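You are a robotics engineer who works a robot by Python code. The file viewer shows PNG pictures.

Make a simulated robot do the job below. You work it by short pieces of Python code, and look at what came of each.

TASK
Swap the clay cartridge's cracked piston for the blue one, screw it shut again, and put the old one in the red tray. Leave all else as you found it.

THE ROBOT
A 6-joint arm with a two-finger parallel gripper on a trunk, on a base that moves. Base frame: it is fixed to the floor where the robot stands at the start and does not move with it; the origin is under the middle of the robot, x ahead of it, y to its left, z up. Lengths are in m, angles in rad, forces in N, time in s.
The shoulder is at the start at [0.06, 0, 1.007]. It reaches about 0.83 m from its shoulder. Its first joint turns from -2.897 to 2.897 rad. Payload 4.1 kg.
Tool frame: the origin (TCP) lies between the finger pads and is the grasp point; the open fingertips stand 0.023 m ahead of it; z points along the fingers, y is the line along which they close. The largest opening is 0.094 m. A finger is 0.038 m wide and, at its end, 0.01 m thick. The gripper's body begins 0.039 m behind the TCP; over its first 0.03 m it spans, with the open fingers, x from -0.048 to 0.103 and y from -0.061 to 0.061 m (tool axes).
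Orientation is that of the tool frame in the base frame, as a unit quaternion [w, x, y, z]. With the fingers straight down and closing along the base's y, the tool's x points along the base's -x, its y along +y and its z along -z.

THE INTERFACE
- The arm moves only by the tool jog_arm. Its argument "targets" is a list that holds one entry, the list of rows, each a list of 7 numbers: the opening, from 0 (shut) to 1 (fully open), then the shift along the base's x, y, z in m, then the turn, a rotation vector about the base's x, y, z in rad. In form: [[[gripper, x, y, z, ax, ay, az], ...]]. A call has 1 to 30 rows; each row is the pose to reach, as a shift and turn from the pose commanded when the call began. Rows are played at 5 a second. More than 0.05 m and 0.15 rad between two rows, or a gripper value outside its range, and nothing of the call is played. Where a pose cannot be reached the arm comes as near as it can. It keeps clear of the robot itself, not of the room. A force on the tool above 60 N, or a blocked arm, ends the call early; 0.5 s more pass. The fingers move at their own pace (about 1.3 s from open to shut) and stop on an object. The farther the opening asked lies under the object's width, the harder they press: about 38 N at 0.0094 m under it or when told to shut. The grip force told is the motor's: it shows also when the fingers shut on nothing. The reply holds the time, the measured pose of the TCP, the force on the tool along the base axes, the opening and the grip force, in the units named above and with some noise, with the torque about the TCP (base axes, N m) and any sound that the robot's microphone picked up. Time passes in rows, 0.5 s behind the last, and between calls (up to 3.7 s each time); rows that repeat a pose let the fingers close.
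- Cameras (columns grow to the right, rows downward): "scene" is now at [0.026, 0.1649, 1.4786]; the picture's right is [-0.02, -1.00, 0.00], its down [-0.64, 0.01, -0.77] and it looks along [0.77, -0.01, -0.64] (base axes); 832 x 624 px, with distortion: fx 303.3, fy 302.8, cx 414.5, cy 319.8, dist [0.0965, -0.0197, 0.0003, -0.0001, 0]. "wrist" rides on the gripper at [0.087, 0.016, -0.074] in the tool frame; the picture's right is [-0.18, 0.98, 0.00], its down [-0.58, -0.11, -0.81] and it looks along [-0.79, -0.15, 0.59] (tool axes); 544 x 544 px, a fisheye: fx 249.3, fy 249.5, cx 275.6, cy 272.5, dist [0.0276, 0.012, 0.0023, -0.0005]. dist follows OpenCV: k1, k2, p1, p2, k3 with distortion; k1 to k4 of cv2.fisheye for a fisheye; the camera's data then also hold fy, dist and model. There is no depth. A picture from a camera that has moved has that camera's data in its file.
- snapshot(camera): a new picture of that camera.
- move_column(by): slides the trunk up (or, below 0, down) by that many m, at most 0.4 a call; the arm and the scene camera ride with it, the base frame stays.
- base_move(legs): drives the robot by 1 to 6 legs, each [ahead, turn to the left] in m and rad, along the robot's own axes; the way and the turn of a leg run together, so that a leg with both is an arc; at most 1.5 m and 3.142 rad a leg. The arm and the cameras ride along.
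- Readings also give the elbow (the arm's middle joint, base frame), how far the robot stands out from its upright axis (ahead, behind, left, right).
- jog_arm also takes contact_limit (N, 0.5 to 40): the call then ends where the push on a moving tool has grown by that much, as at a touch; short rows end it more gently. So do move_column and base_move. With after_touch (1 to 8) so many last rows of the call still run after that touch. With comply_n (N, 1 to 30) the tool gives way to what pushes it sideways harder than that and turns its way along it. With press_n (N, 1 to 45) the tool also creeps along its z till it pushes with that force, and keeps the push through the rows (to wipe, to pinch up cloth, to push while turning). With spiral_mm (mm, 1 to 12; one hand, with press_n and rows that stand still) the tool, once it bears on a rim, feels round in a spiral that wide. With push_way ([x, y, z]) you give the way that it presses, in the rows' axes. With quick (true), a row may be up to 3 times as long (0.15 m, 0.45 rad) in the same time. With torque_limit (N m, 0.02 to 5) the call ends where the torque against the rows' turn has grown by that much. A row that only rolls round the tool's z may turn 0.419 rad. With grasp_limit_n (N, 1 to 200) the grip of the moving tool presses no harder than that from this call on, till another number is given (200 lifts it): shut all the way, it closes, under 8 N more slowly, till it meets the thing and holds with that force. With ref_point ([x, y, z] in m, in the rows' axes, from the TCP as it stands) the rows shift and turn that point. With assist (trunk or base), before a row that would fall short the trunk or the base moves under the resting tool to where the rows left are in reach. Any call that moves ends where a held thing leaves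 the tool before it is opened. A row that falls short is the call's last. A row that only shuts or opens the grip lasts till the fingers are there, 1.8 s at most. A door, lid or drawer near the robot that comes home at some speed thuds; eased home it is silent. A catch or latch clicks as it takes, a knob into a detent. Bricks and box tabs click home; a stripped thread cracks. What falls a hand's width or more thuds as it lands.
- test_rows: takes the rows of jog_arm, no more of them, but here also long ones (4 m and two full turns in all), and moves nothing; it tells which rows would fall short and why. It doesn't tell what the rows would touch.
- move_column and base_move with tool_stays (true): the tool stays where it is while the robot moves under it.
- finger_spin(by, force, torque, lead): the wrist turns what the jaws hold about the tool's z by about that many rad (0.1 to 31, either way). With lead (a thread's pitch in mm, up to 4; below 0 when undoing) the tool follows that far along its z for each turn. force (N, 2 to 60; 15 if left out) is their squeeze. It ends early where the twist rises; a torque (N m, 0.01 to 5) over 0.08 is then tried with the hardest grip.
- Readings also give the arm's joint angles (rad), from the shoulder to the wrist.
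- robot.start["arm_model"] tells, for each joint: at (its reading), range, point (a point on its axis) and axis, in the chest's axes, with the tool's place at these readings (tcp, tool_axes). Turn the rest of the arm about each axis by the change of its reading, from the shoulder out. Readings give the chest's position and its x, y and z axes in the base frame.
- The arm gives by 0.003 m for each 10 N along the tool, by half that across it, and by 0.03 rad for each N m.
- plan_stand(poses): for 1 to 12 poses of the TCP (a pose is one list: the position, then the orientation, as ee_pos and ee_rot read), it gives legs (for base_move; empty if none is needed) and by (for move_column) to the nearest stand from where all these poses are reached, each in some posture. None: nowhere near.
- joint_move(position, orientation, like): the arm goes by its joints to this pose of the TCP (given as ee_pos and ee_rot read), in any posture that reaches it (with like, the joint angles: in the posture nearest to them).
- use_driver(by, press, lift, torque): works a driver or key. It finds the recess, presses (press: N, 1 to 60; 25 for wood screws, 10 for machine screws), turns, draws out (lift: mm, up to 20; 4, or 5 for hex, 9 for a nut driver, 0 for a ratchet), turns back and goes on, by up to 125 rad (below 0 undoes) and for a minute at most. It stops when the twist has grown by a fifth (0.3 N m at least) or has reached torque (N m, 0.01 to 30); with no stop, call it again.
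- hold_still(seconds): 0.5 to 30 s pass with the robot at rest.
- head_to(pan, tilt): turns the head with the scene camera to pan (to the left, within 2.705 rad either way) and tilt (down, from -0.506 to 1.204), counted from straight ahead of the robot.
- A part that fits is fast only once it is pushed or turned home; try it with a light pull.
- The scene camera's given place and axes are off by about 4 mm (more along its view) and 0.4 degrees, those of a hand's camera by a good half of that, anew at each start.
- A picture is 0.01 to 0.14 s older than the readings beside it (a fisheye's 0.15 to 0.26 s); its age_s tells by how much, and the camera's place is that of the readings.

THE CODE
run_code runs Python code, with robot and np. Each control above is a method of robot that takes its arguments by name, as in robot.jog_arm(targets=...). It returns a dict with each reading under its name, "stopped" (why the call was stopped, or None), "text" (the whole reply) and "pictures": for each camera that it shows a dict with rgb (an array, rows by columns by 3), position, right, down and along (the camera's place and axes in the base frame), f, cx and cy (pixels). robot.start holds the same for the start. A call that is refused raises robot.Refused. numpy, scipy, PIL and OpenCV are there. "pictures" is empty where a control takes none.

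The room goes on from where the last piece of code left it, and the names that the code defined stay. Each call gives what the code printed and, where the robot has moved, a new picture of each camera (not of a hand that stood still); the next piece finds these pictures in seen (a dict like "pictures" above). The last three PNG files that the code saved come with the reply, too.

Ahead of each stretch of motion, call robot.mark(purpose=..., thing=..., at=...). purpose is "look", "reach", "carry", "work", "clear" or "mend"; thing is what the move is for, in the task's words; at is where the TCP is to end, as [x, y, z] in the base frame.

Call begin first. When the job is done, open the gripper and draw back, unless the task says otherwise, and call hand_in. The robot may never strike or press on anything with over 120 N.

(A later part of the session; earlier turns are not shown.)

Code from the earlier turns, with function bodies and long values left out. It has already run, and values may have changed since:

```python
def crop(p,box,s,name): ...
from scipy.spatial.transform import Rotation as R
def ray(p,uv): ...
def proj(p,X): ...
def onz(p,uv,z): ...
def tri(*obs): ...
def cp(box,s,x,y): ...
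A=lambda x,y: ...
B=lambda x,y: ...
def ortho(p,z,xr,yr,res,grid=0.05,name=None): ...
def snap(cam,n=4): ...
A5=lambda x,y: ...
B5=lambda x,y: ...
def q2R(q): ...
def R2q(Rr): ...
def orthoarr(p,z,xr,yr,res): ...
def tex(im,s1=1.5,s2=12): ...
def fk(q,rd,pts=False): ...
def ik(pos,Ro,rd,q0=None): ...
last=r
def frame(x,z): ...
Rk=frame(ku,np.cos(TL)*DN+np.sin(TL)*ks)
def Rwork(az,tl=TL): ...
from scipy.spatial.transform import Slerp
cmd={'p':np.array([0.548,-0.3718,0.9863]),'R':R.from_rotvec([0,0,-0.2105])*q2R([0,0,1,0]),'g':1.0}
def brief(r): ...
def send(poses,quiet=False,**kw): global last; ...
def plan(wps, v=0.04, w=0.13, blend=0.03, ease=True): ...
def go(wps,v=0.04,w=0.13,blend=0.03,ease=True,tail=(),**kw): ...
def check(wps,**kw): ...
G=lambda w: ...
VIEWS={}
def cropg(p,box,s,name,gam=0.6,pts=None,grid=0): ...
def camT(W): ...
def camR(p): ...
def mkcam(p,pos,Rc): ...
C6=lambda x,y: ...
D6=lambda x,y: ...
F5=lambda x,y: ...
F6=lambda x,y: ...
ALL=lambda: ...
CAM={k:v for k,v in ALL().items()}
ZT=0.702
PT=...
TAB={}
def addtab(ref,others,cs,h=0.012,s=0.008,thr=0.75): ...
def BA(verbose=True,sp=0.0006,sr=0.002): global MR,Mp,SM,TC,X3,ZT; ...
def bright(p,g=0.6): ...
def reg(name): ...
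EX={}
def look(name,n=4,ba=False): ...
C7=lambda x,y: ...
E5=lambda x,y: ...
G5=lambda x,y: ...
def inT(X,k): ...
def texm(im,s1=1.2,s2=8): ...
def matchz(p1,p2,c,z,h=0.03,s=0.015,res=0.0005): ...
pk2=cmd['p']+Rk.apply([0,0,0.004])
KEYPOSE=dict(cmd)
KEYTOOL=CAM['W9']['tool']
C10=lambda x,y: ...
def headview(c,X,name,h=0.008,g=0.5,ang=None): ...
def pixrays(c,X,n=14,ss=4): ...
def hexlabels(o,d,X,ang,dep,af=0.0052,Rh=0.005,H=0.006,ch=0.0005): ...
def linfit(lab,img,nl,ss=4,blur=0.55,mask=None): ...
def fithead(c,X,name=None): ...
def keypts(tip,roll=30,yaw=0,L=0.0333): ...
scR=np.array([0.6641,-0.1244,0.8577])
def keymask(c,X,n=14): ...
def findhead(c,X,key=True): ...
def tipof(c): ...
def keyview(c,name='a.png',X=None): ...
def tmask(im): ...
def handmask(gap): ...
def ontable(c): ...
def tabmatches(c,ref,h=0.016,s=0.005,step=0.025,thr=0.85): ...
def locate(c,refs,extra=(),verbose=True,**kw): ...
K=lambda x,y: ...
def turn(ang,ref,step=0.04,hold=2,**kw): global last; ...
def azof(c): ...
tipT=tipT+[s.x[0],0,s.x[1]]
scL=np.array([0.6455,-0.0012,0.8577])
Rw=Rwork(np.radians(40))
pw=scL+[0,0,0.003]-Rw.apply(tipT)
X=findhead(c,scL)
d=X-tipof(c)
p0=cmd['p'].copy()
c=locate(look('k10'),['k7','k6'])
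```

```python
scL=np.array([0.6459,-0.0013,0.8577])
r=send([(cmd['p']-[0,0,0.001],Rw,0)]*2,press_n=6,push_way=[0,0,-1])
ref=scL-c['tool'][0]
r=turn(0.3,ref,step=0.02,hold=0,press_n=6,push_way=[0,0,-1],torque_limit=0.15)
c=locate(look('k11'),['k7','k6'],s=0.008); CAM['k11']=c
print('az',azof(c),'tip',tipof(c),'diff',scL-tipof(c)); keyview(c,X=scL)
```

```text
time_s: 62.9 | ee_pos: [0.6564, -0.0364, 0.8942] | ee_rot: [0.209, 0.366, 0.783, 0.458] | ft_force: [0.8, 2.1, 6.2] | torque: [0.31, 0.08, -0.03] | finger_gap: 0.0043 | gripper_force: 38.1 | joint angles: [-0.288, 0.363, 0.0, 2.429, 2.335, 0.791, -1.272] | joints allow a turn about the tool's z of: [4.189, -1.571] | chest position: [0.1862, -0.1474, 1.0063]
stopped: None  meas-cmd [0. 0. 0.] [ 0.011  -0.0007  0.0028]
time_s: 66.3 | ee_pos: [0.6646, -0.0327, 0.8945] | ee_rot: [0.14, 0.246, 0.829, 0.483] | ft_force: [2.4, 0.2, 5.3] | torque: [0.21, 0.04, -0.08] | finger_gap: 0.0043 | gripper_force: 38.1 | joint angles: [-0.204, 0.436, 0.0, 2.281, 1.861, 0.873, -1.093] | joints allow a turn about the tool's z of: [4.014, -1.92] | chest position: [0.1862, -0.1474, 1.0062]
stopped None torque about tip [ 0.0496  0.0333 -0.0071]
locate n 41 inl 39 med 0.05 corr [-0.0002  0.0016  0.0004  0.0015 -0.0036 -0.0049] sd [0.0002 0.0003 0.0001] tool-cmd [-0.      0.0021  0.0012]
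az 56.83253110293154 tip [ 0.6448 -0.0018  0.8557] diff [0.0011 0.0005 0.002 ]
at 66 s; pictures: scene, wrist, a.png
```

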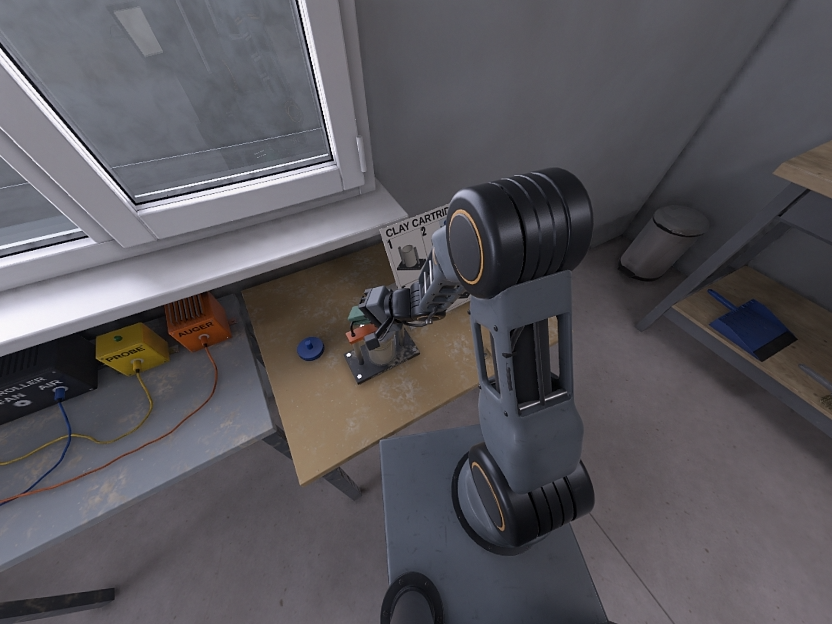

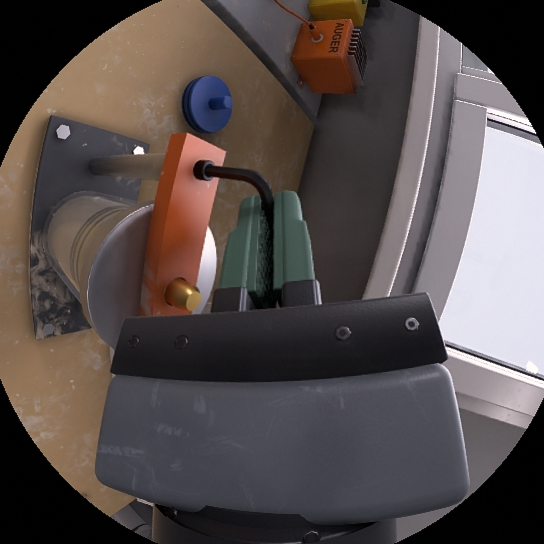

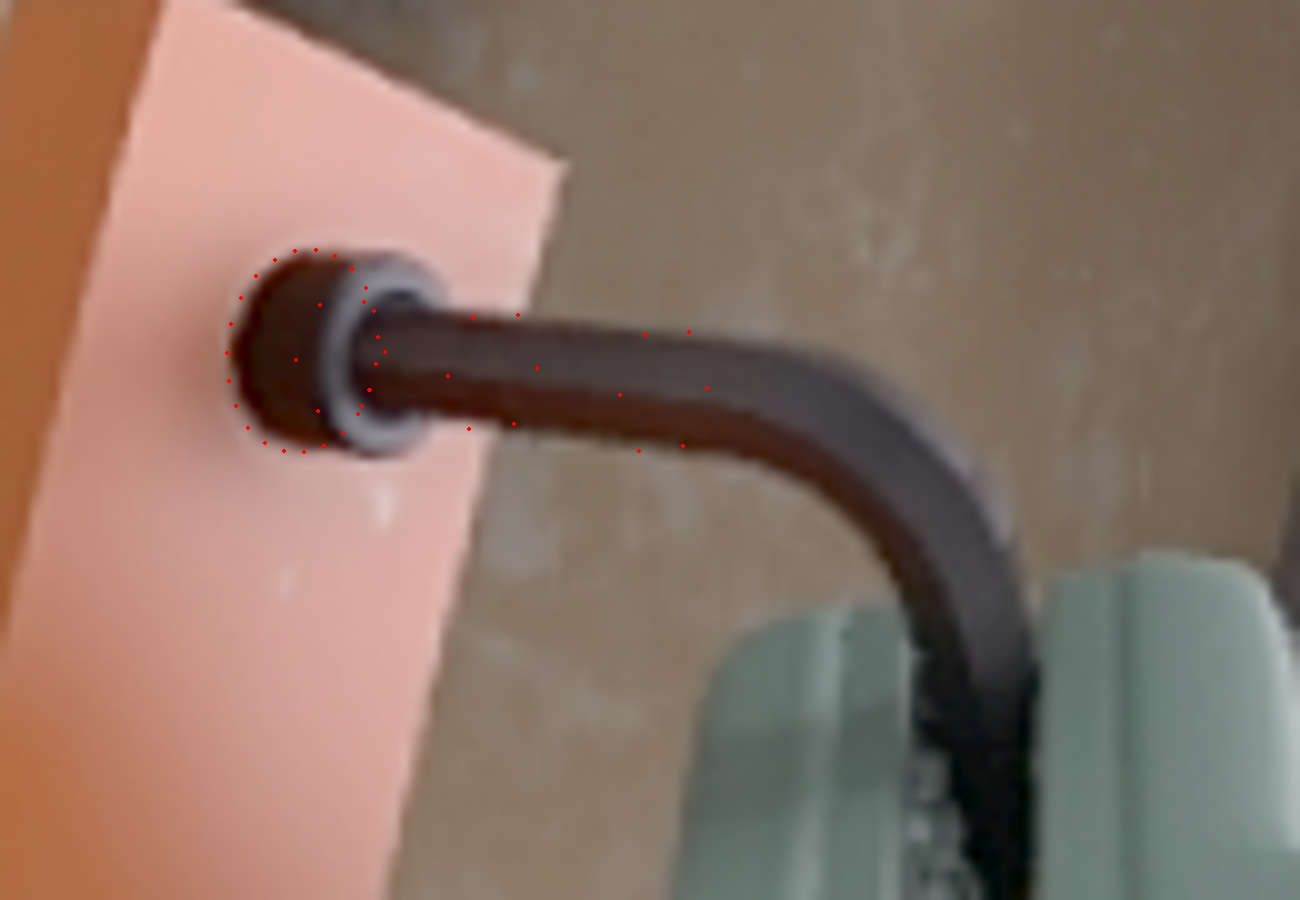

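```python
INSOCK=proj(c,scL); SOCKT=inT(scL,'k11'); print(INSOCK,SOCKT,inT(scR,'k4'),inT(scR,'k3'))
cmd['R']=q2R(last['ee_rot'])
robot.mark(purpose="carry",thing="hex key back to its rest",at=list(map(float,KEYPOSE['p'])))
r=go([(cmd['p']+[0,0,0.006],None,0),(cmd['p']+[0,0,0.028],None,0)],v=0.012)
c=locate(look('k12',8),['k6'],s=0.008); CAM['k12']=c; headview(c,scL,'b.png')
def sync(c):
    cmd['p']=c['tool'][0].copy(); cmd['R']=c['tool'][1]
sync(c)
Rm=Slerp([0,1],R.concatenate([Rk,cmd['R']]))([0.65])[0]
r=go([([0.66,-0.15,0.935],None,0),([0.65,-0.30,0.925],Rm,0),(pk2+[0,0,0.05],Rk,0),(pk2+[0,0,0.008],Rk,0)],blend=0.06)
c=locate(look('k13'),['W9','W6'],h=0.009,step=0.015); CAM['k13']=c
print(c['tool'][0]-KEYTOOL[0],(c['tool'][1]*KEYTOOL[1].inv()).as_rotvec())
cropg(c,(170,110,370,330),5,'a.png')
```

```text
[208.3048 170.4045] [ 0.0316 -0.026   0.0313] [ 0.0317 -0.0255  0.031 ] [ 0.0318 -0.0258  0.0308]
time_s: 67.6 | ee_pos: [0.665, -0.0325, 0.9207] | ee_rot: [0.141, 0.245, 0.831, 0.479] | ft_force: [-0.3, 0.0, -0.9] | torque: [0.0, 0.01, 0.04] | finger_gap: 0.0043 | gripper_force: 37.7 | joint angles: [-0.202, 0.354, 0.0, 2.283, 1.791, 0.846, -0.995] | joints allow a turn about the tool's z of: [4.014, -1.92] | chest position: [0.1865, -0.1474, 1.0061]
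stopped: None  meas-cmd [ 0.0004  0.0002 -0.0018] [-0.0093 -0.0001  0.0006]
locate n 37 inl 37 med 0.06 corr [-0.0009  0.001  -0.      0.0018  0.0019  0.0015] sd [0.0002 0.0002 0.0001] tool-cmd [-0.      0.0012 -0.0024]
time_s: 72.3 | ee_pos: [0.6587, -0.5016, 0.7397] | ee_rot: [-0.197, 0.74, 0.621, -0.165] | ft_force: [-0.6, -0.2, 0.4] | torque: [-0.03, -0.01, 0.04] | finger_gap: 0.0043 | gripper_force: 38.0 | joint angles: [0.412, 1.326, 0.0, 0.824, -0.218, 1.468, 1.197] | joints allow a turn about the tool's z of: [1.745, -4.189] | chest position: [0.1865, -0.1475, 1.0061]
stopped: None  meas-cmd [ 0.0004 -0.0014  0.0008] [-0.0001 -0.0035 -0.0036]
locate n 84 inl 74 med 0.15 corr [-0.0002 -0.0004  0.0009  0.0016  0.0034 -0.0012] sd [0. 0. 0.] tool-cmd [ 0.     -0.0006  0.0014]
[-0.0009 -0.0007  0.0097] [ 0.0008 -0.0037 -0.0036]
at 72 s; pictures: scene, wrist, b.png, a.png
```

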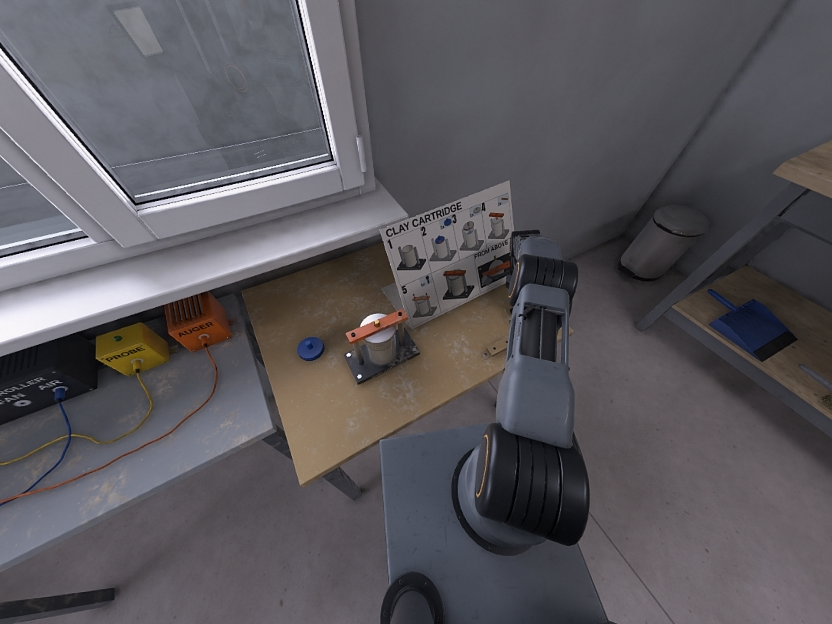

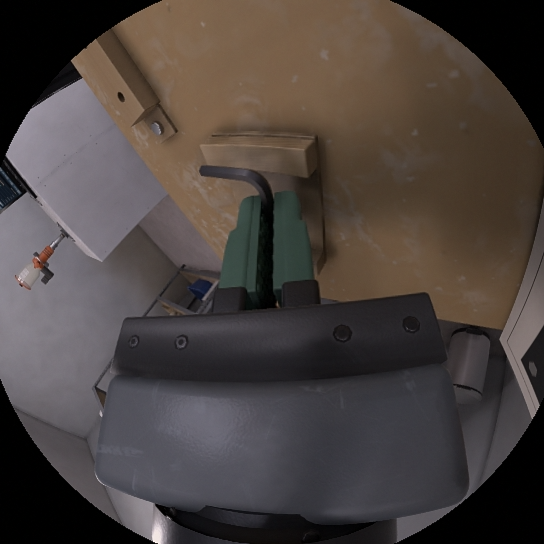

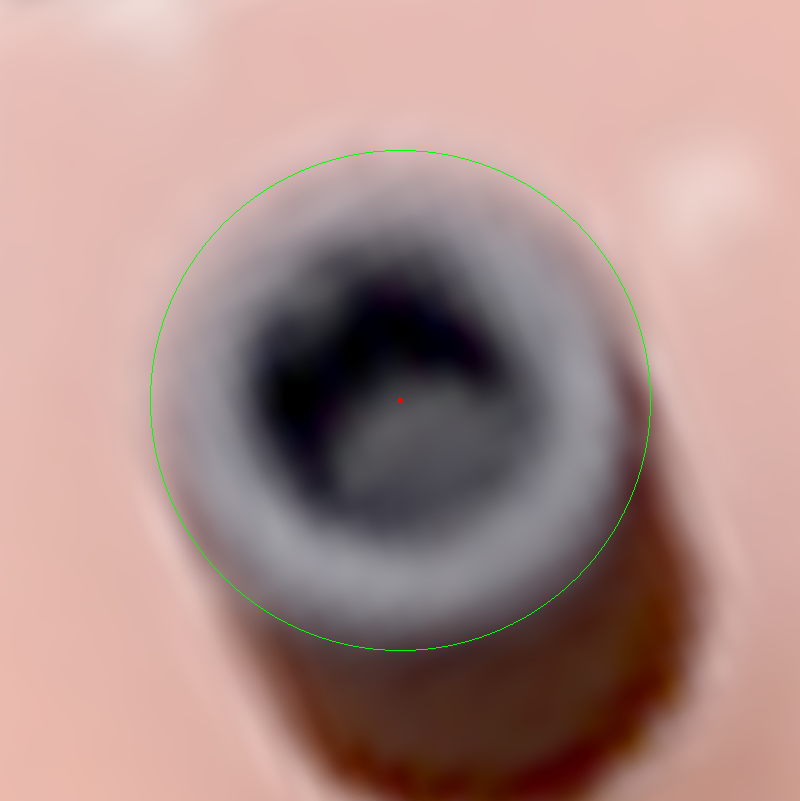

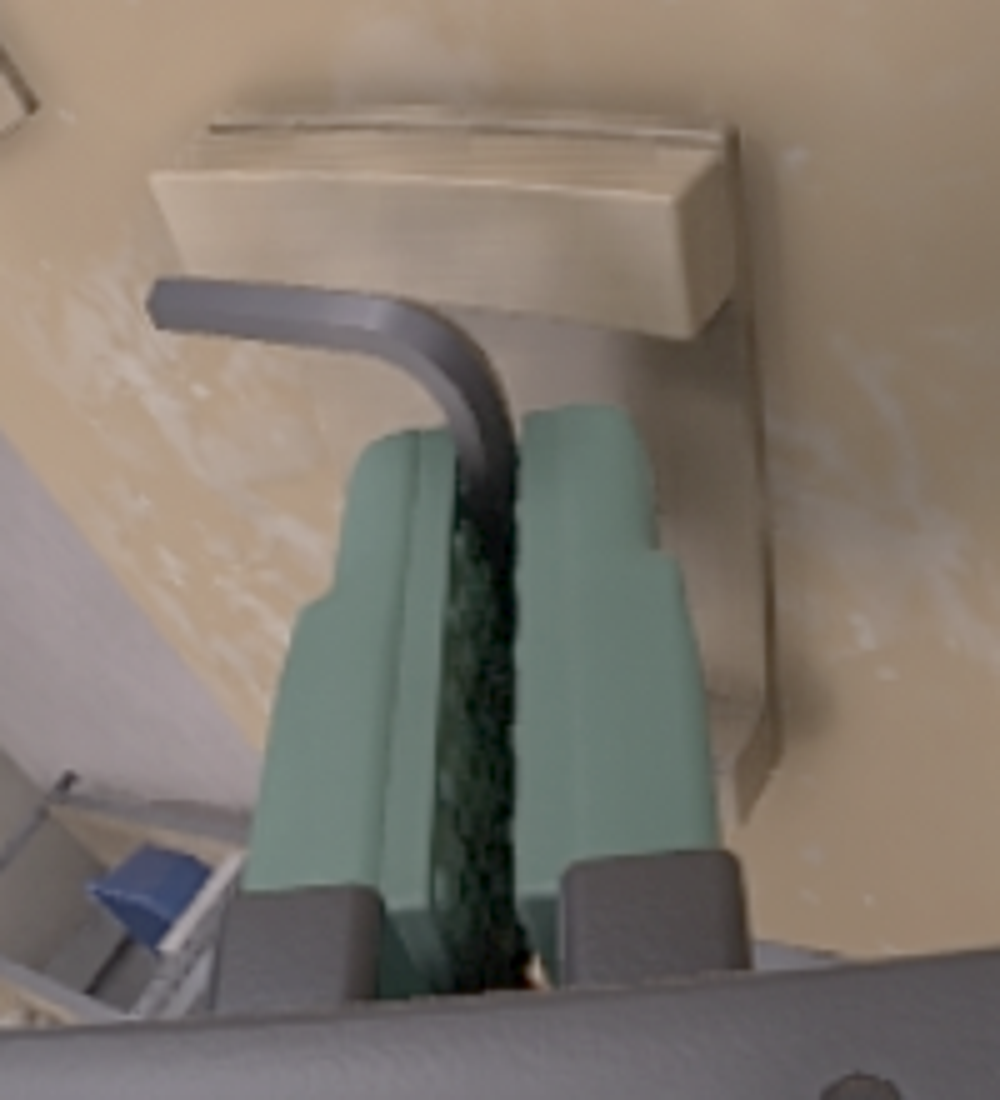

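```python
r=go([(cmd['p']+[0.0009,0.0007,-0.0105],Rk,0)],v=0.002,ease=False,contact_limit=2.5)
KEYREL=dict(cmd)
robot.mark(purpose="clear",thing="hex key",at=list(map(float,cmd['p']-Rk.apply([0,0,0.03]))))
r=send([(cmd['p'],Rk,G(0.009)),(cmd['p']-Rk.apply([0,0,0.004]),Rk,G(0.009)),(cmd['p']-Rk.apply([0,0,0.014]),Rk,G(0.009)),(cmd['p']-Rk.apply([0,0,0.03]),Rk,G(0.02))])
c=look('k14'); cropg(c,(170,90,370,330),4,'b.png')
YB=np.arctan2(*( (scR-scL)[[0,1]]*[1,-1])); print(np.degrees(YB))
def Rdown(yaw): return R.from_rotvec([0,0,yaw])*q2R([0,0,1,0])
Rb=Rdown(YB)
robot.mark(purpose="reach",thing="right screw",at=[float(scR[0]),float(scR[1]),0.877])
r=go([([0.66,-0.46,0.85],Slerp([0,1],R.concatenate([Rk,Rb]))([0.3])[0],G(0.02)),([0.662,-0.25,0.925],Slerp([0,1],R.concatenate([Rk,Rb]))([0.85])[0],None),([scR[0],scR[1],0.905],Rb,None)],blend=0.06)
c=locate(look('s1'),['W10','W5'],s=0.008); CAM['s1']=c
X=findhead(c,scR,key=False); print(X,c['tool'][0]); cropg(c,(170,90,370,330),5,'a.png',pts=proj(c,scR))
```

```text
time_s: 74.1 | ee_pos: [0.6586, -0.5012, 0.7309] | ee_rot: [-0.197, 0.74, 0.621, -0.165] | ft_force: [0.4, 0.1, 0.7] | torque: [-0.02, -0.01, -0.02] | finger_gap: 0.0043 | gripper_force: 38.1 | joint angles: [0.41, 1.349, 0.0, 0.805, -0.216, 1.464, 1.199] | joints allow a turn about the tool's z of: [1.745, -4.189] | chest position: [0.1865, -0.1475, 1.0061] | stopped in row 6: the force on the tool changed by as much as was asked; the commanded pose now lies on the row's line, as far along as the tool got
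stopped: stopped in row 6: the force on the tool changed by as much as was asked; the commanded pose now lies on the row's line, as far along as the tool got  meas-cmd [0. 0. 0.] [-0.0001 -0.0035 -0.0036]
time_s: 75.7 | ee_pos: [0.6739, -0.5025, 0.7563] | ee_rot: [-0.197, 0.74, 0.622, -0.164] | ft_force: [-0.6, 0.2, -0.7] | torque: [0.0, -0.01, 0.03] | finger_gap: 0.0194 | gripper_force: 0.0 | joint angles: [0.398, 1.358, 0.0, 0.703, -0.209, 1.557, 1.189] | joints allow a turn about the tool's z of: [1.745, -4.189] | chest position: [0.1865, -0.1475, 1.0061]
stopped: None  meas-cmd [ 0.0005  0.0013 -0.0006] [ 0.0015 -0.0053 -0.0026]
8.41009995689726
time_s: 79.7 | ee_pos: [0.6652, -0.1221, 0.9048] | ee_rot: [0.0, -0.07, 0.998, 0.0] | ft_force: [-0.1, -0.1, -0.1] | torque: [-0.02, 0.04, -0.02] | finger_gap: 0.0194 | gripper_force: 0.1 | joint angles: [-0.298, 0.377, 0.0, 1.937, 0.002, 0.829, -0.054] | joints allow a turn about the tool's z of: [2.967, -2.967] | chest position: [0.1864, -0.1473, 1.0061]
stopped: None  meas-cmd [ 0.0011  0.0023 -0.0002] [ 0.     -0.     -0.0067]
locate n 120 inl 114 med 0.12 corr [ 0.0004 -0.0035  0.0001 -0.0011  0.0042 -0.0069] sd [0.0002 0.0001 0.0001] tool-cmd [0.0005 0.0001 0.0009]
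[ 0.6645 -0.1243  0.8577] [ 0.6646 -0.1243  0.9059]
at 80 s; pictures: scene, wrist, b.png, a.png
```

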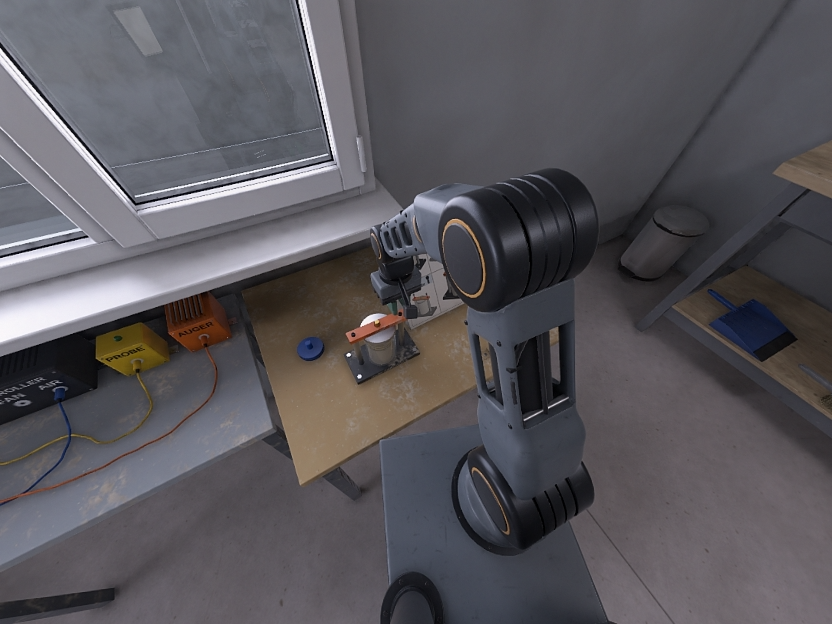

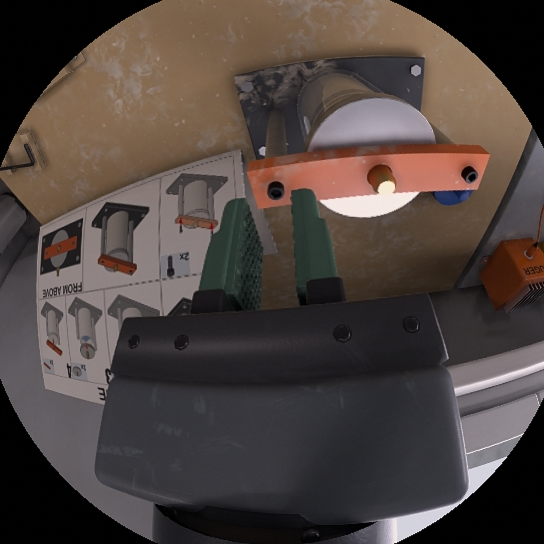

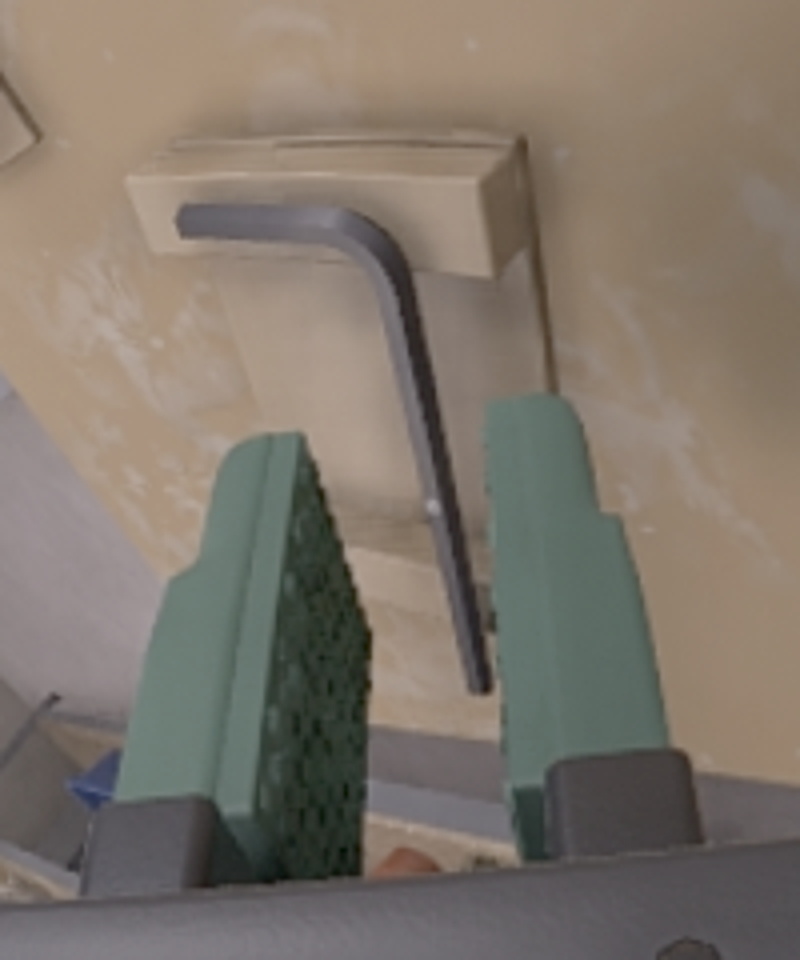

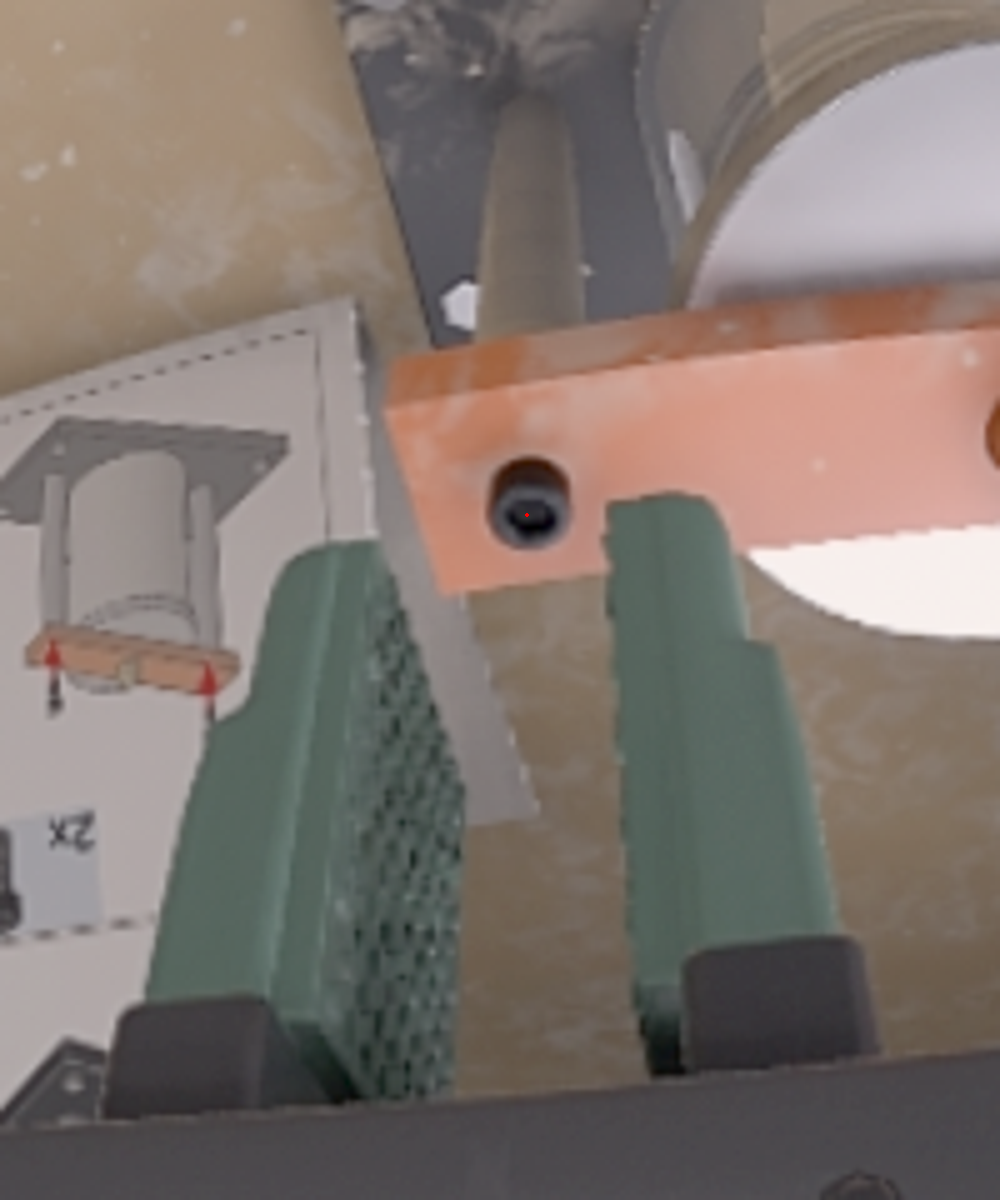

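```python
import time
def link(a,b,maxn=25,**kw):
    M=tabmatches(CAM[a],CAM[b],**kw)
    M=[m for m in M if np.linalg.norm(proj(CAM[a],m[0])-m[1])<1.5]
    idx=np.random.RandomState(0).permutation(len(M))[:maxn]
    for i in idx: TAB[(a,b,int(i),len(TAB))]={a:M[i][1],b:proj(CAM[b],M[i][0])}
    return len(idx)
for k in('k5','k6','k7','s1','k14'): VIEWS[k]=EX[k]
CAM['k14']=locate(CAM['k14'],['W6'],h=0.01,step=0.02)
print([link(*p) for p in(('k5','W10'),('k6','k5'),('k7','k6'),('s1','W5'),('s1','W10'),('s1','k6'),('s1','W0'),('k7','W0'),('W10','W0'))],link('k14','W6',h=0.01,step=0.02))
for k in('k5','s1'): PT['scrR'][k]=proj(CAM[k],findhead(CAM[k],scR,key=False))
PT['scrL']={k:proj(CAM[k],findhead(CAM[k],scL,key=(k=='k7'))) for k in('k5','k6','k7','s1')}
Q=lambda x,y:cp((170,90),5,x,y)
PT['barRF']['s1']=Q(386,409);PT['barRB']['s1']=Q(441,598);PT['barRFlow']['s1']=Q(389,362)
t=time.time(); BA(sp=0.001,sr=0.003); print(time.time()-t)
cropg(CAM['s1'],(290,50,510,230),6,'a.png',gam=0.8); cropg(CAM['k6'],(40,80,240,330),5,'b.png',gam=0.8); cropg(CAM['k5'],(120,0,300,220),6,'c.png',gam=0.8)
```

```text
locate n 30 inl 29 med 0.11 corr [-0.0001  0.0011  0.0006 -0.002   0.0007 -0.0001] sd [0.     0.0001 0.0001] tool-cmd [ 0.001   0.0021 -0.0003]
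[25, 16, 17, 25, 25, 23, 16, 10, 3] 25
mount [-0.0029 -0.0003  0.0017  0.0012 -0.0006 -0.0049] sd [0.0004 0.0002 0.0005 0.0014 0.0015 0.0016] 
scene [-0.0002  0.0003  0.0029 -0.0006  0.0031 -0.0038] ZT 0.6997 0.0006 fing [ 0.0009 -0.0006 -0.0001] 0.8
W5 [-0.0001 -0.0004  0.0001 -0.001   0.0003 -0.0006] (63, np.float64(0.04)) ('tool-cmd', array([ 0.0001,  0.0006, -0.0004]), array([-0.001 ,  0.0003, -0.0006]))
W6 [ 0.0002 -0.0007 -0.0012  0.0013 -0.0003 -0.0016] (65, np.float64(0.04)) ('tool-cmd', array([-0.0006,  0.0003, -0.0023]), array([-0.0004,  0.0023, -0.0014]))
W0 [ 0.0001  0.0002 -0.0003 -0.0014  0.0003  0.0018] (48, np.float64(0.05)) 
W7 [ 0.0002  0.0002  0.0012 -0.0003 -0.0005  0.0011] (15, np.float64(0.04)) ('tool-cmd', array([0.001 , 0.0003, 0.0007]), array([-0.001 ,  0.0048, -0.0004]))
W9 [-0.0003  0.0007  0.0001  0.0004 -0.0008  0.0005] (13, np.float64(0.03)) ('tool-cmd', array([ 0.0009,  0.0002, -0.0002]), array([-0.0008,  0.0002,  0.0002]))
W10 [-0.0007  0.     -0.0007 -0.0006 -0.001  -0.0005] (57, np.float64(0.03)) ('tool-cmd', array([-0.0007,  0.0007, -0.0011]), array([-0.0007,  0.0002,  0.0019]))
Traceback (most recent call last):
  File "code39", line 16, in <module>
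    t=time.time(); BA(sp=0.001,sr=0.003); print(time.time()-t)
                   ~~^^^^^^^^^^^^^^^^^^^
  File "code16", line 72, in BA
    for i,k in enumerate(names): print(k,x[16+6*i:22+6*i],(len(tr[k]),np.sqrt((tr[k]**2).mean()).round(2)) if k in tr else '', ('tool-cmd',CAM[k]['tool'][0]-V[k]['cmd']['p'],(CAM[k]['tool'][1]*V[k]['cmd']['R'].inv()).as_rotvec()) if 'cmd' in V[k] else '')
                                                                                                                                           ~~~~~~^^^^^^^^
KeyError: 'tool'
at 80 s; pictures: none, as the robot has not moved
```

```python
def ren(k):
    n='W'+k; VIEWS[n]=VIEWS.pop(k); CAM[n]=CAM[k]
    for o in list(TAB.values())+list(PT.values()):
        if k in o: o[n]=o.pop(k)
for k in('k5','k6','k7','s1','k14'): ren(k)
t=time.time(); BA(sp=0.001,sr=0.003); print(time.time()-t)
for k in('k5','k6','k7','s1','k14'): CAM[k]=CAM['W'+k]
cropg(CAM['s1'],(290,50,510,230),6,'a.png',gam=0.8); cropg(CAM['k6'],(40,80,240,330),5,'b.png',gam=0.8); cropg(CAM['k5'],(120,0,300,220),6,'c.png',gam=0.8)
```

```text
mount [-0.003  -0.0002  0.0018  0.0017  0.0003 -0.0043] sd [0.0004 0.0002 0.0005 0.0012 0.0013 0.0014] 
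scene [-0.0002  0.0009  0.0001 -0.0018  0.0033 -0.0016] ZT 0.6994 0.0006 fing [ 0.0009 -0.0006  0.    ] 0.83
W5 [-0.0002 -0.0005  0.0003 -0.0007 -0.0001 -0.0005] (63, np.float64(0.04)) ('tool-cmd', array([ 0.0001,  0.0005, -0.0002]), array([-0.0007, -0.0001, -0.0005]))
W6 [ 0.0003 -0.001  -0.0013  0.0011 -0.0004 -0.0013] (65, np.float64(0.04)) ('tool-cmd', array([-0.0005,  0.    , -0.0025]), array([-0.0005,  0.0022, -0.001 ]))
W0 [-0.0001  0.0004 -0.0001 -0.0009 -0.0003  0.0019] (48, np.float64(0.05)) 
W7 [ 0.0003 -0.      0.0011 -0.0005 -0.0007  0.0014] (15, np.float64(0.04)) ('tool-cmd', array([0.0011, 0.0001, 0.0005]), array([-0.0012,  0.0046, -0.0002]))
W9 [-0.0002  0.0005 -0.0001  0.0003 -0.001   0.0008] (13, np.float64(0.03)) ('tool-cmd', array([ 0.001 , -0.    , -0.0004]), array([-0.001 ,  0.    ,  0.0004]))
W10 [-0.0006  0.0001 -0.0007 -0.0008 -0.0013 -0.0013] (57, np.float64(0.03)) ('tool-cmd', array([-0.0006,  0.0007, -0.0011]), array([-0.0009, -0.0001,  0.001 ]))
Wk5 [-0.0002  0.0019  0.0006 -0.001  -0.0006 -0.0006] (41, np.float64(0.03)) ('tool-cmd', array([-0.0012,  0.0011, -0.0006]), array([-0.0042, -0.0021, -0.0165]))
Wk6 [ 0.0019 -0.0008  0.0003 -0.0001 -0.0021  0.0028] (56, np.float64(0.04)) ('tool-cmd', array([ 0.0009,  0.0014, -0.0005]), array([-0.0015,  0.0006,  0.0048]))
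Wk7 [-0.0005  0.0006  0.      0.0004  0.0006  0.0027] (27, np.float64(0.03)) ('tool-cmd', array([-0.0009,  0.0019,  0.0008]), array([0.0024, 0.0021, 0.0043]))
Ws1 [-0.0002 -0.0034 -0.0006 -0.0015  0.0016 -0.0071] (89, np.float64(0.04)) ('tool-cmd', array([-0.    ,  0.0001,  0.0003]), array([-0.0015,  0.0031, -0.0121]))
Wk14 [ 0.      0.0008  0.0004 -0.0011  0.0004  0.0001] (25, np.float64(0.03)) ('tool-cmd', array([ 0.0011,  0.0018, -0.0005]), array([-0.0006, -0.0066, -0.0024]))
S0 [ 0.      0.0001 -0.      0.0002 -0.0004 -0.0001] (3, np.float64(0.13)) 
S5 [-0.0001 -0.0001 -0.     -0.0007  0.0011  0.    ] (20, np.float64(0.04)) 
hole1 [ 0.5579 -0.3644  0.7121] {'S5': 0.19, 'W5': 0.15, 'W6': 0.05}
hole2 [ 0.5645 -0.4078  0.7121] {'S5': 0.19, 'W5': 0.02, 'W6': 0.06}
bs2 [ 0.5684 -0.4374  0.7044] {'W5': 0.36, 'W0': 0.26, 'W6': 0.1}
klong [ 0.6405 -0.5588  0.7163] {'W5': 0.07, 'W6': 0.02, 'W0': 0.14}
kshort [ 0.6229 -0.4614  0.7169] {'W5': 0.34, 'W6': 0.39, 'W7': 0.23}
scrR [ 0.6637 -0.1242  0.857 ] {'W5': 0.14, 'W0': 0.34, 'S5': 0.26, 'S0': 0.31, 'W10': 0.26, 'Wk5': 0.1, 'Ws1': 0.26}
scrL [ 0.6448 -0.0012  0.8577] {'Wk5': 0.13, 'Wk6': 0.12, 'Wk7': 0.11, 'Ws1': 0.14}
barRF [ 0.6515 -0.14    0.8518] {'W10': 0.5, 'W5': 0.15, 'W0': 0.24, 'Ws1': 0.5}
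barRB [ 0.6789 -0.1362  0.8527] {'W10': 0.08, 'W5': 0.02, 'W0': 0.3, 'Ws1': 0.2}
barRFlow [ 0.6513 -0.1403  0.8403] {'W10': 0.21, 'W5': 0.23, 'W0': 0.31, 'Ws1': 0.3}
boltRB [ 0.7036 -0.1396  0.7178] {'W10': 0.14, 'W5': 0.2, 'W0': 0.08}
2.389997959136963
at 80 s; pictures: a.png, b.png, c.png
```

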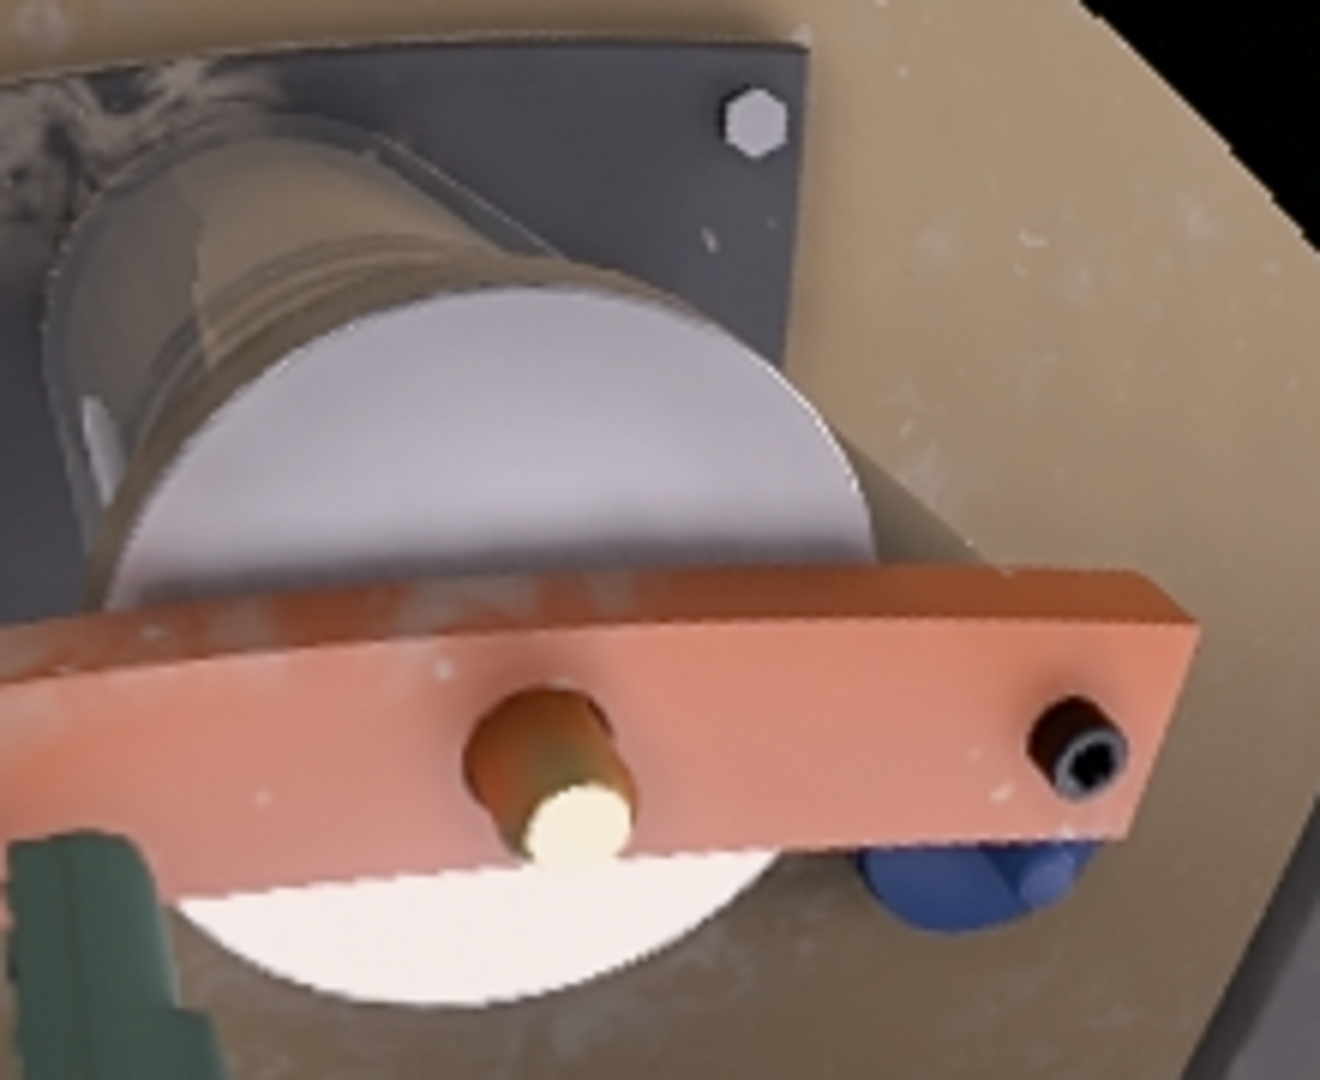

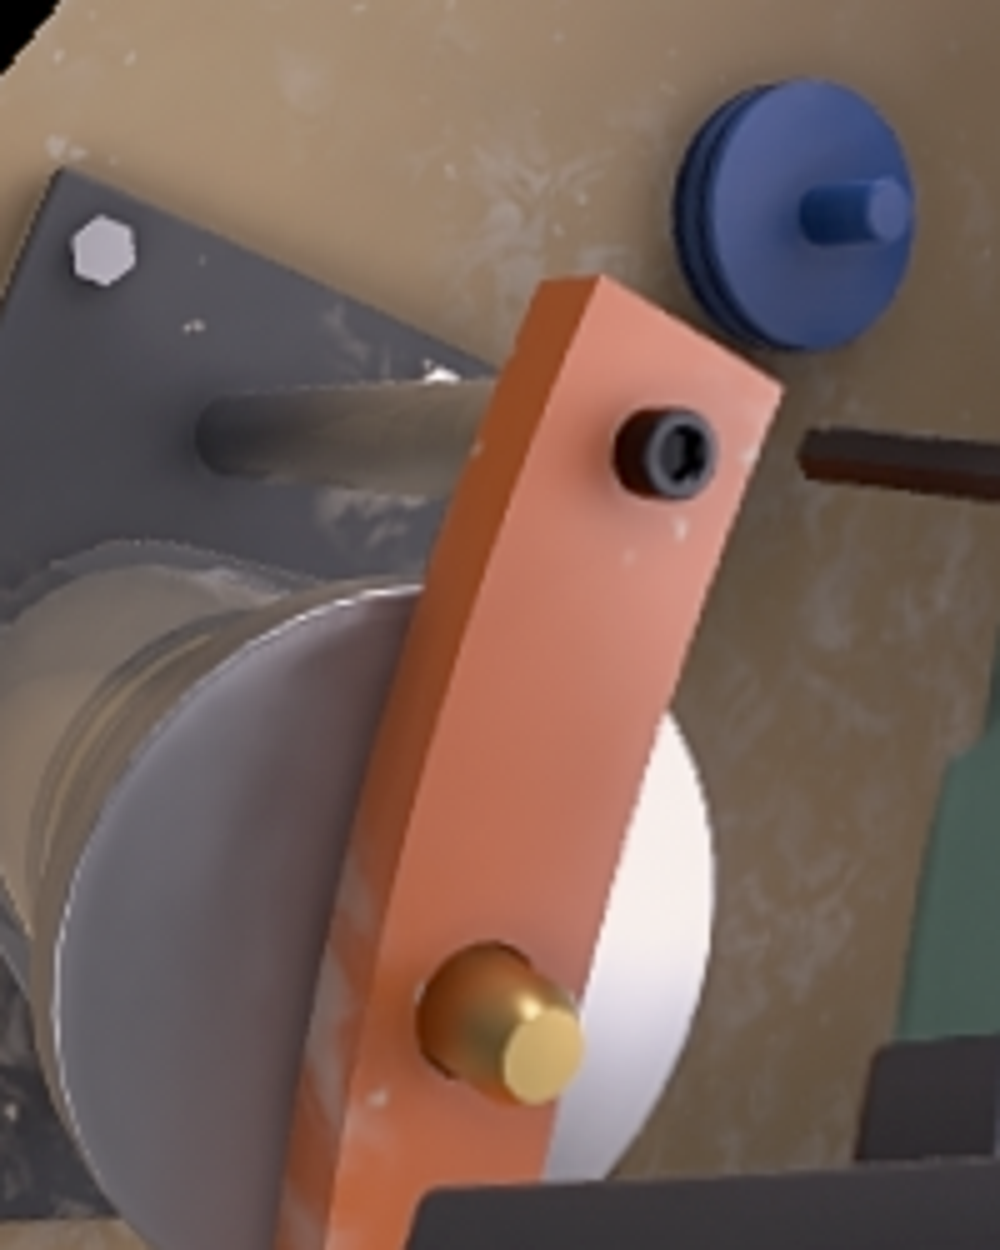

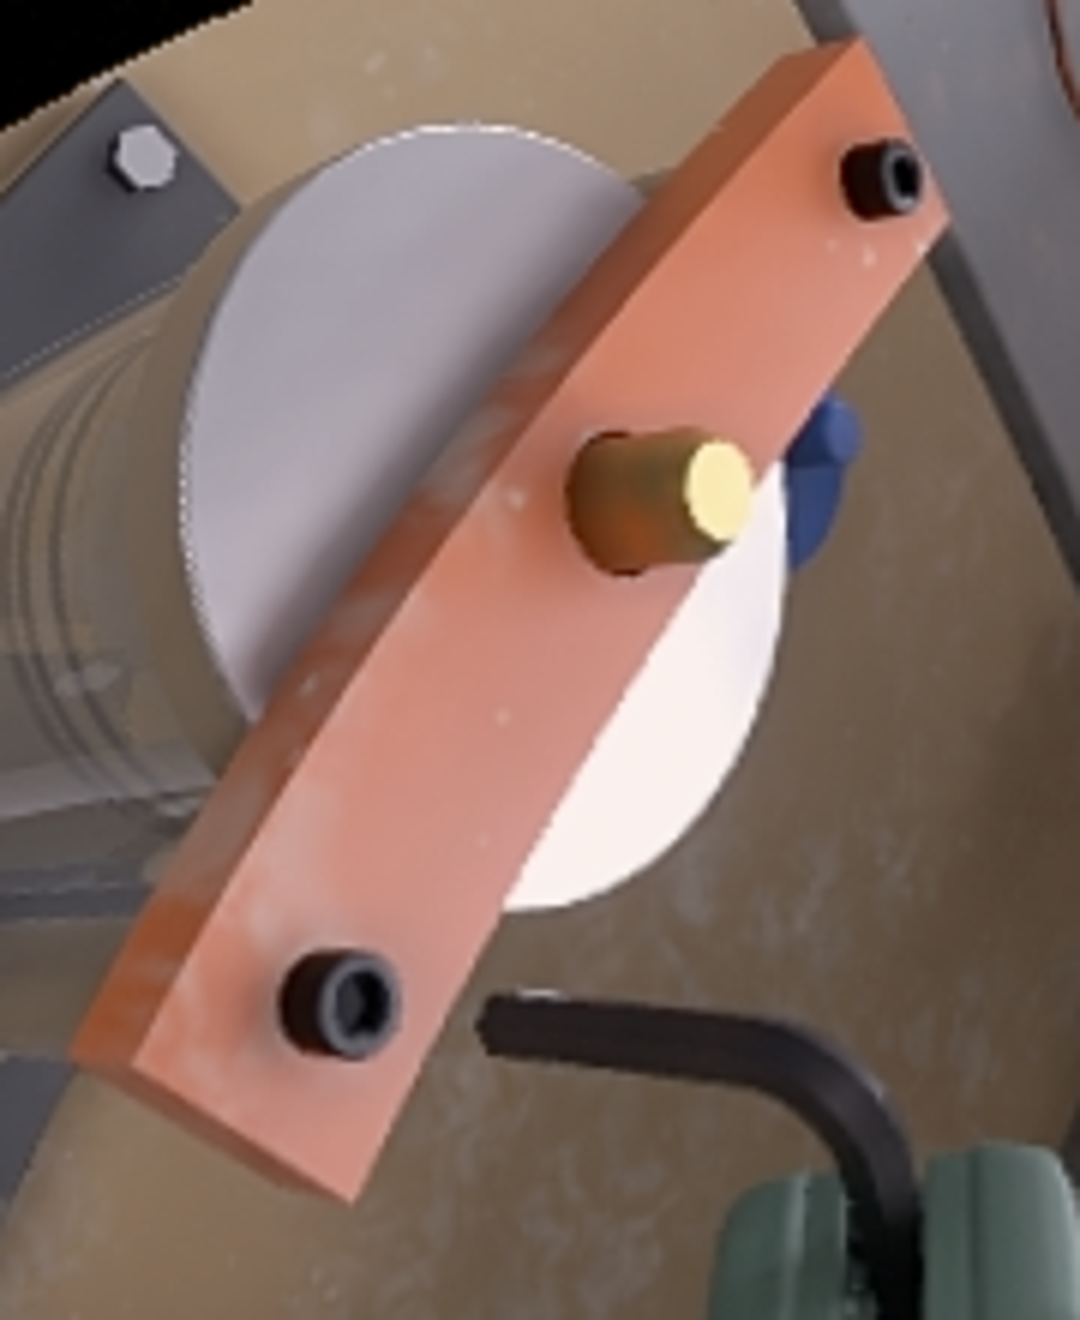

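```python
a_=lambda x,y:cp((290,50),6,x,y); b_=lambda x,y:cp((40,80),5,x,y); c_=lambda x,y:cp((120,0),6,x,y)
PT['fit']={'Ws1':a_(578,828),'Wk6':b_(543,1053),'Wk5':c_(720,491)}
PT['barLF']={'Ws1':a_(1201,624),'Wk6':b_(600,274),'Wk5':c_(861,36)}
PT['barLB']={'Ws1':a_(1126,837),'Wk6':b_(785,386),'Wk5':c_(951,217)}
PT['barLFlow']={'Ws1':a_(1138,570),'Wk6':b_(538,282),'Wk5':c_(781,58)}
PT['boltLF']={'Ws1':a_(757,122),'Wk6':b_(104,251),'Wk5':c_(146,157)}
PT['knob']={'Ws1':a_(1047,880),'Wk6':b_(888,208),'Wk5':c_(842,432),'S5':E5(206,432)}
PT['barRF']['Wk5']=c_(133,1063);PT['barRB']['Wk5']=c_(354,1205);PT['barRFlow']['Wk5']=c_(72,1050)
BA(False,sp=0.001,sr=0.003)
for k in('k5','k6','k7','s1','k14'): CAM[k]=CAM['W'+k]
for n in X3: print(n,X3[n],[round(float(np.linalg.norm(proj(CAM[k],X3[n])-u)),2) for k,u in PT[n].items()])
scR=X3['scrR'].copy(); scL=X3['scrL'].copy(); ZB=np.mean([X3[k][2] for k in('barRF','barRB','barLF','barLB')]); print(ZB,ZT)
c=CAM['s1']; sync(c)
YB=np.arctan2(*( (scR-scL)[[0,1]]*[1,-1])); Rb=Rdown(YB); print(np.degrees(YB))
r=go([([scR[0],scR[1],ZB+0.023+0.003],Rb,G(0.018))],v=0.012)
c=locate(look('s2'),['s1']); CAM['s2']=c; print(c['tool'][0]-scR,c['tool'][0][2]-ZB-0.023,(c['tool'][1]*Rb.inv()).as_rotvec())
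cropg(c,(200,160,340,290),8,'a.png',pts=proj(c,scR))
```

```text
hole1 [ 0.5579 -0.3644  0.7122] [0.2, 0.16, 0.05]
hole2 [ 0.5644 -0.4078  0.7121] [0.22, 0.02, 0.06]
bs2 [ 0.5683 -0.4374  0.7045] [0.36, 0.26, 0.11]
klong [ 0.6405 -0.5589  0.7163] [0.07, 0.02, 0.15]
kshort [ 0.6229 -0.4614  0.7169] [0.33, 0.39, 0.24]
scrR [ 0.6636 -0.1242  0.857 ] [0.17, 0.34, 0.23, 0.32, 0.35, 0.24, 0.23]
scrL [ 0.6448 -0.0013  0.8577] [0.02, 0.07, 0.1, 0.06]
barRF [ 0.6514 -0.1401  0.8518] [0.42, 0.23, 0.3, 0.49, 0.27]
barRB [ 0.6789 -0.1363  0.8524] [0.18, 0.17, 0.35, 0.23, 0.46]
barRFlow [ 0.6509 -0.1402  0.841 ] [0.24, 0.55, 0.37, 0.41, 0.69]
boltRB [ 0.7035 -0.1397  0.7178] [0.14, 0.2, 0.07]
fit [ 0.6542 -0.0626  0.8645] [0.15, 0.03, 0.17]
barLF [0.6291 0.0106 0.8517] [0.19, 0.07, 0.13]
barLB [0.6568 0.0149 0.852 ] [0.09, 0.09, 0.19]
barLFlow [0.6291 0.0104 0.8398] [0.06, 0.19, 0.2]
boltLF [0.6055 0.0141 0.7173] [0.33, 0.21, 0.11]
knob [0.7403 0.1192 0.7409] [0.11, 0.25, 0.21, 0.27]
0.8519766963882027 0.6994063702135953
8.709433438820758
time_s: 81.1 | ee_pos: [0.6644, -0.1247, 0.8787] | ee_rot: [-0.001, -0.078, 0.997, 0.001] | ft_force: [-0.2, 0.3, 0.0] | torque: [0.0, -0.03, 0.0] | finger_gap: 0.0194 | gripper_force: 0.1 | joint angles: [-0.293, 0.429, 0.0, 1.958, 0.002, 0.756, -0.077] | joints allow a turn about the tool's z of: [2.967, -2.793] | chest position: [0.1866, -0.1474, 1.0061]
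stopped: None  meas-cmd [ 0.0008 -0.0005  0.0007] [0.0018 0.0021 0.0041]
locate n 87 inl 87 med 0.06 corr [-0.0008  0.      0.0015 -0.     -0.0001 -0.0004] sd [0.0001 0.0001 0.0001] tool-cmd [-0.0004  0.0016  0.001 ]
[-0.0004  0.0016  0.0219] 0.003969752073512044 [0.0009 0.001  0.006 ]
at 81 s; pictures: scene, wrist, a.png
```

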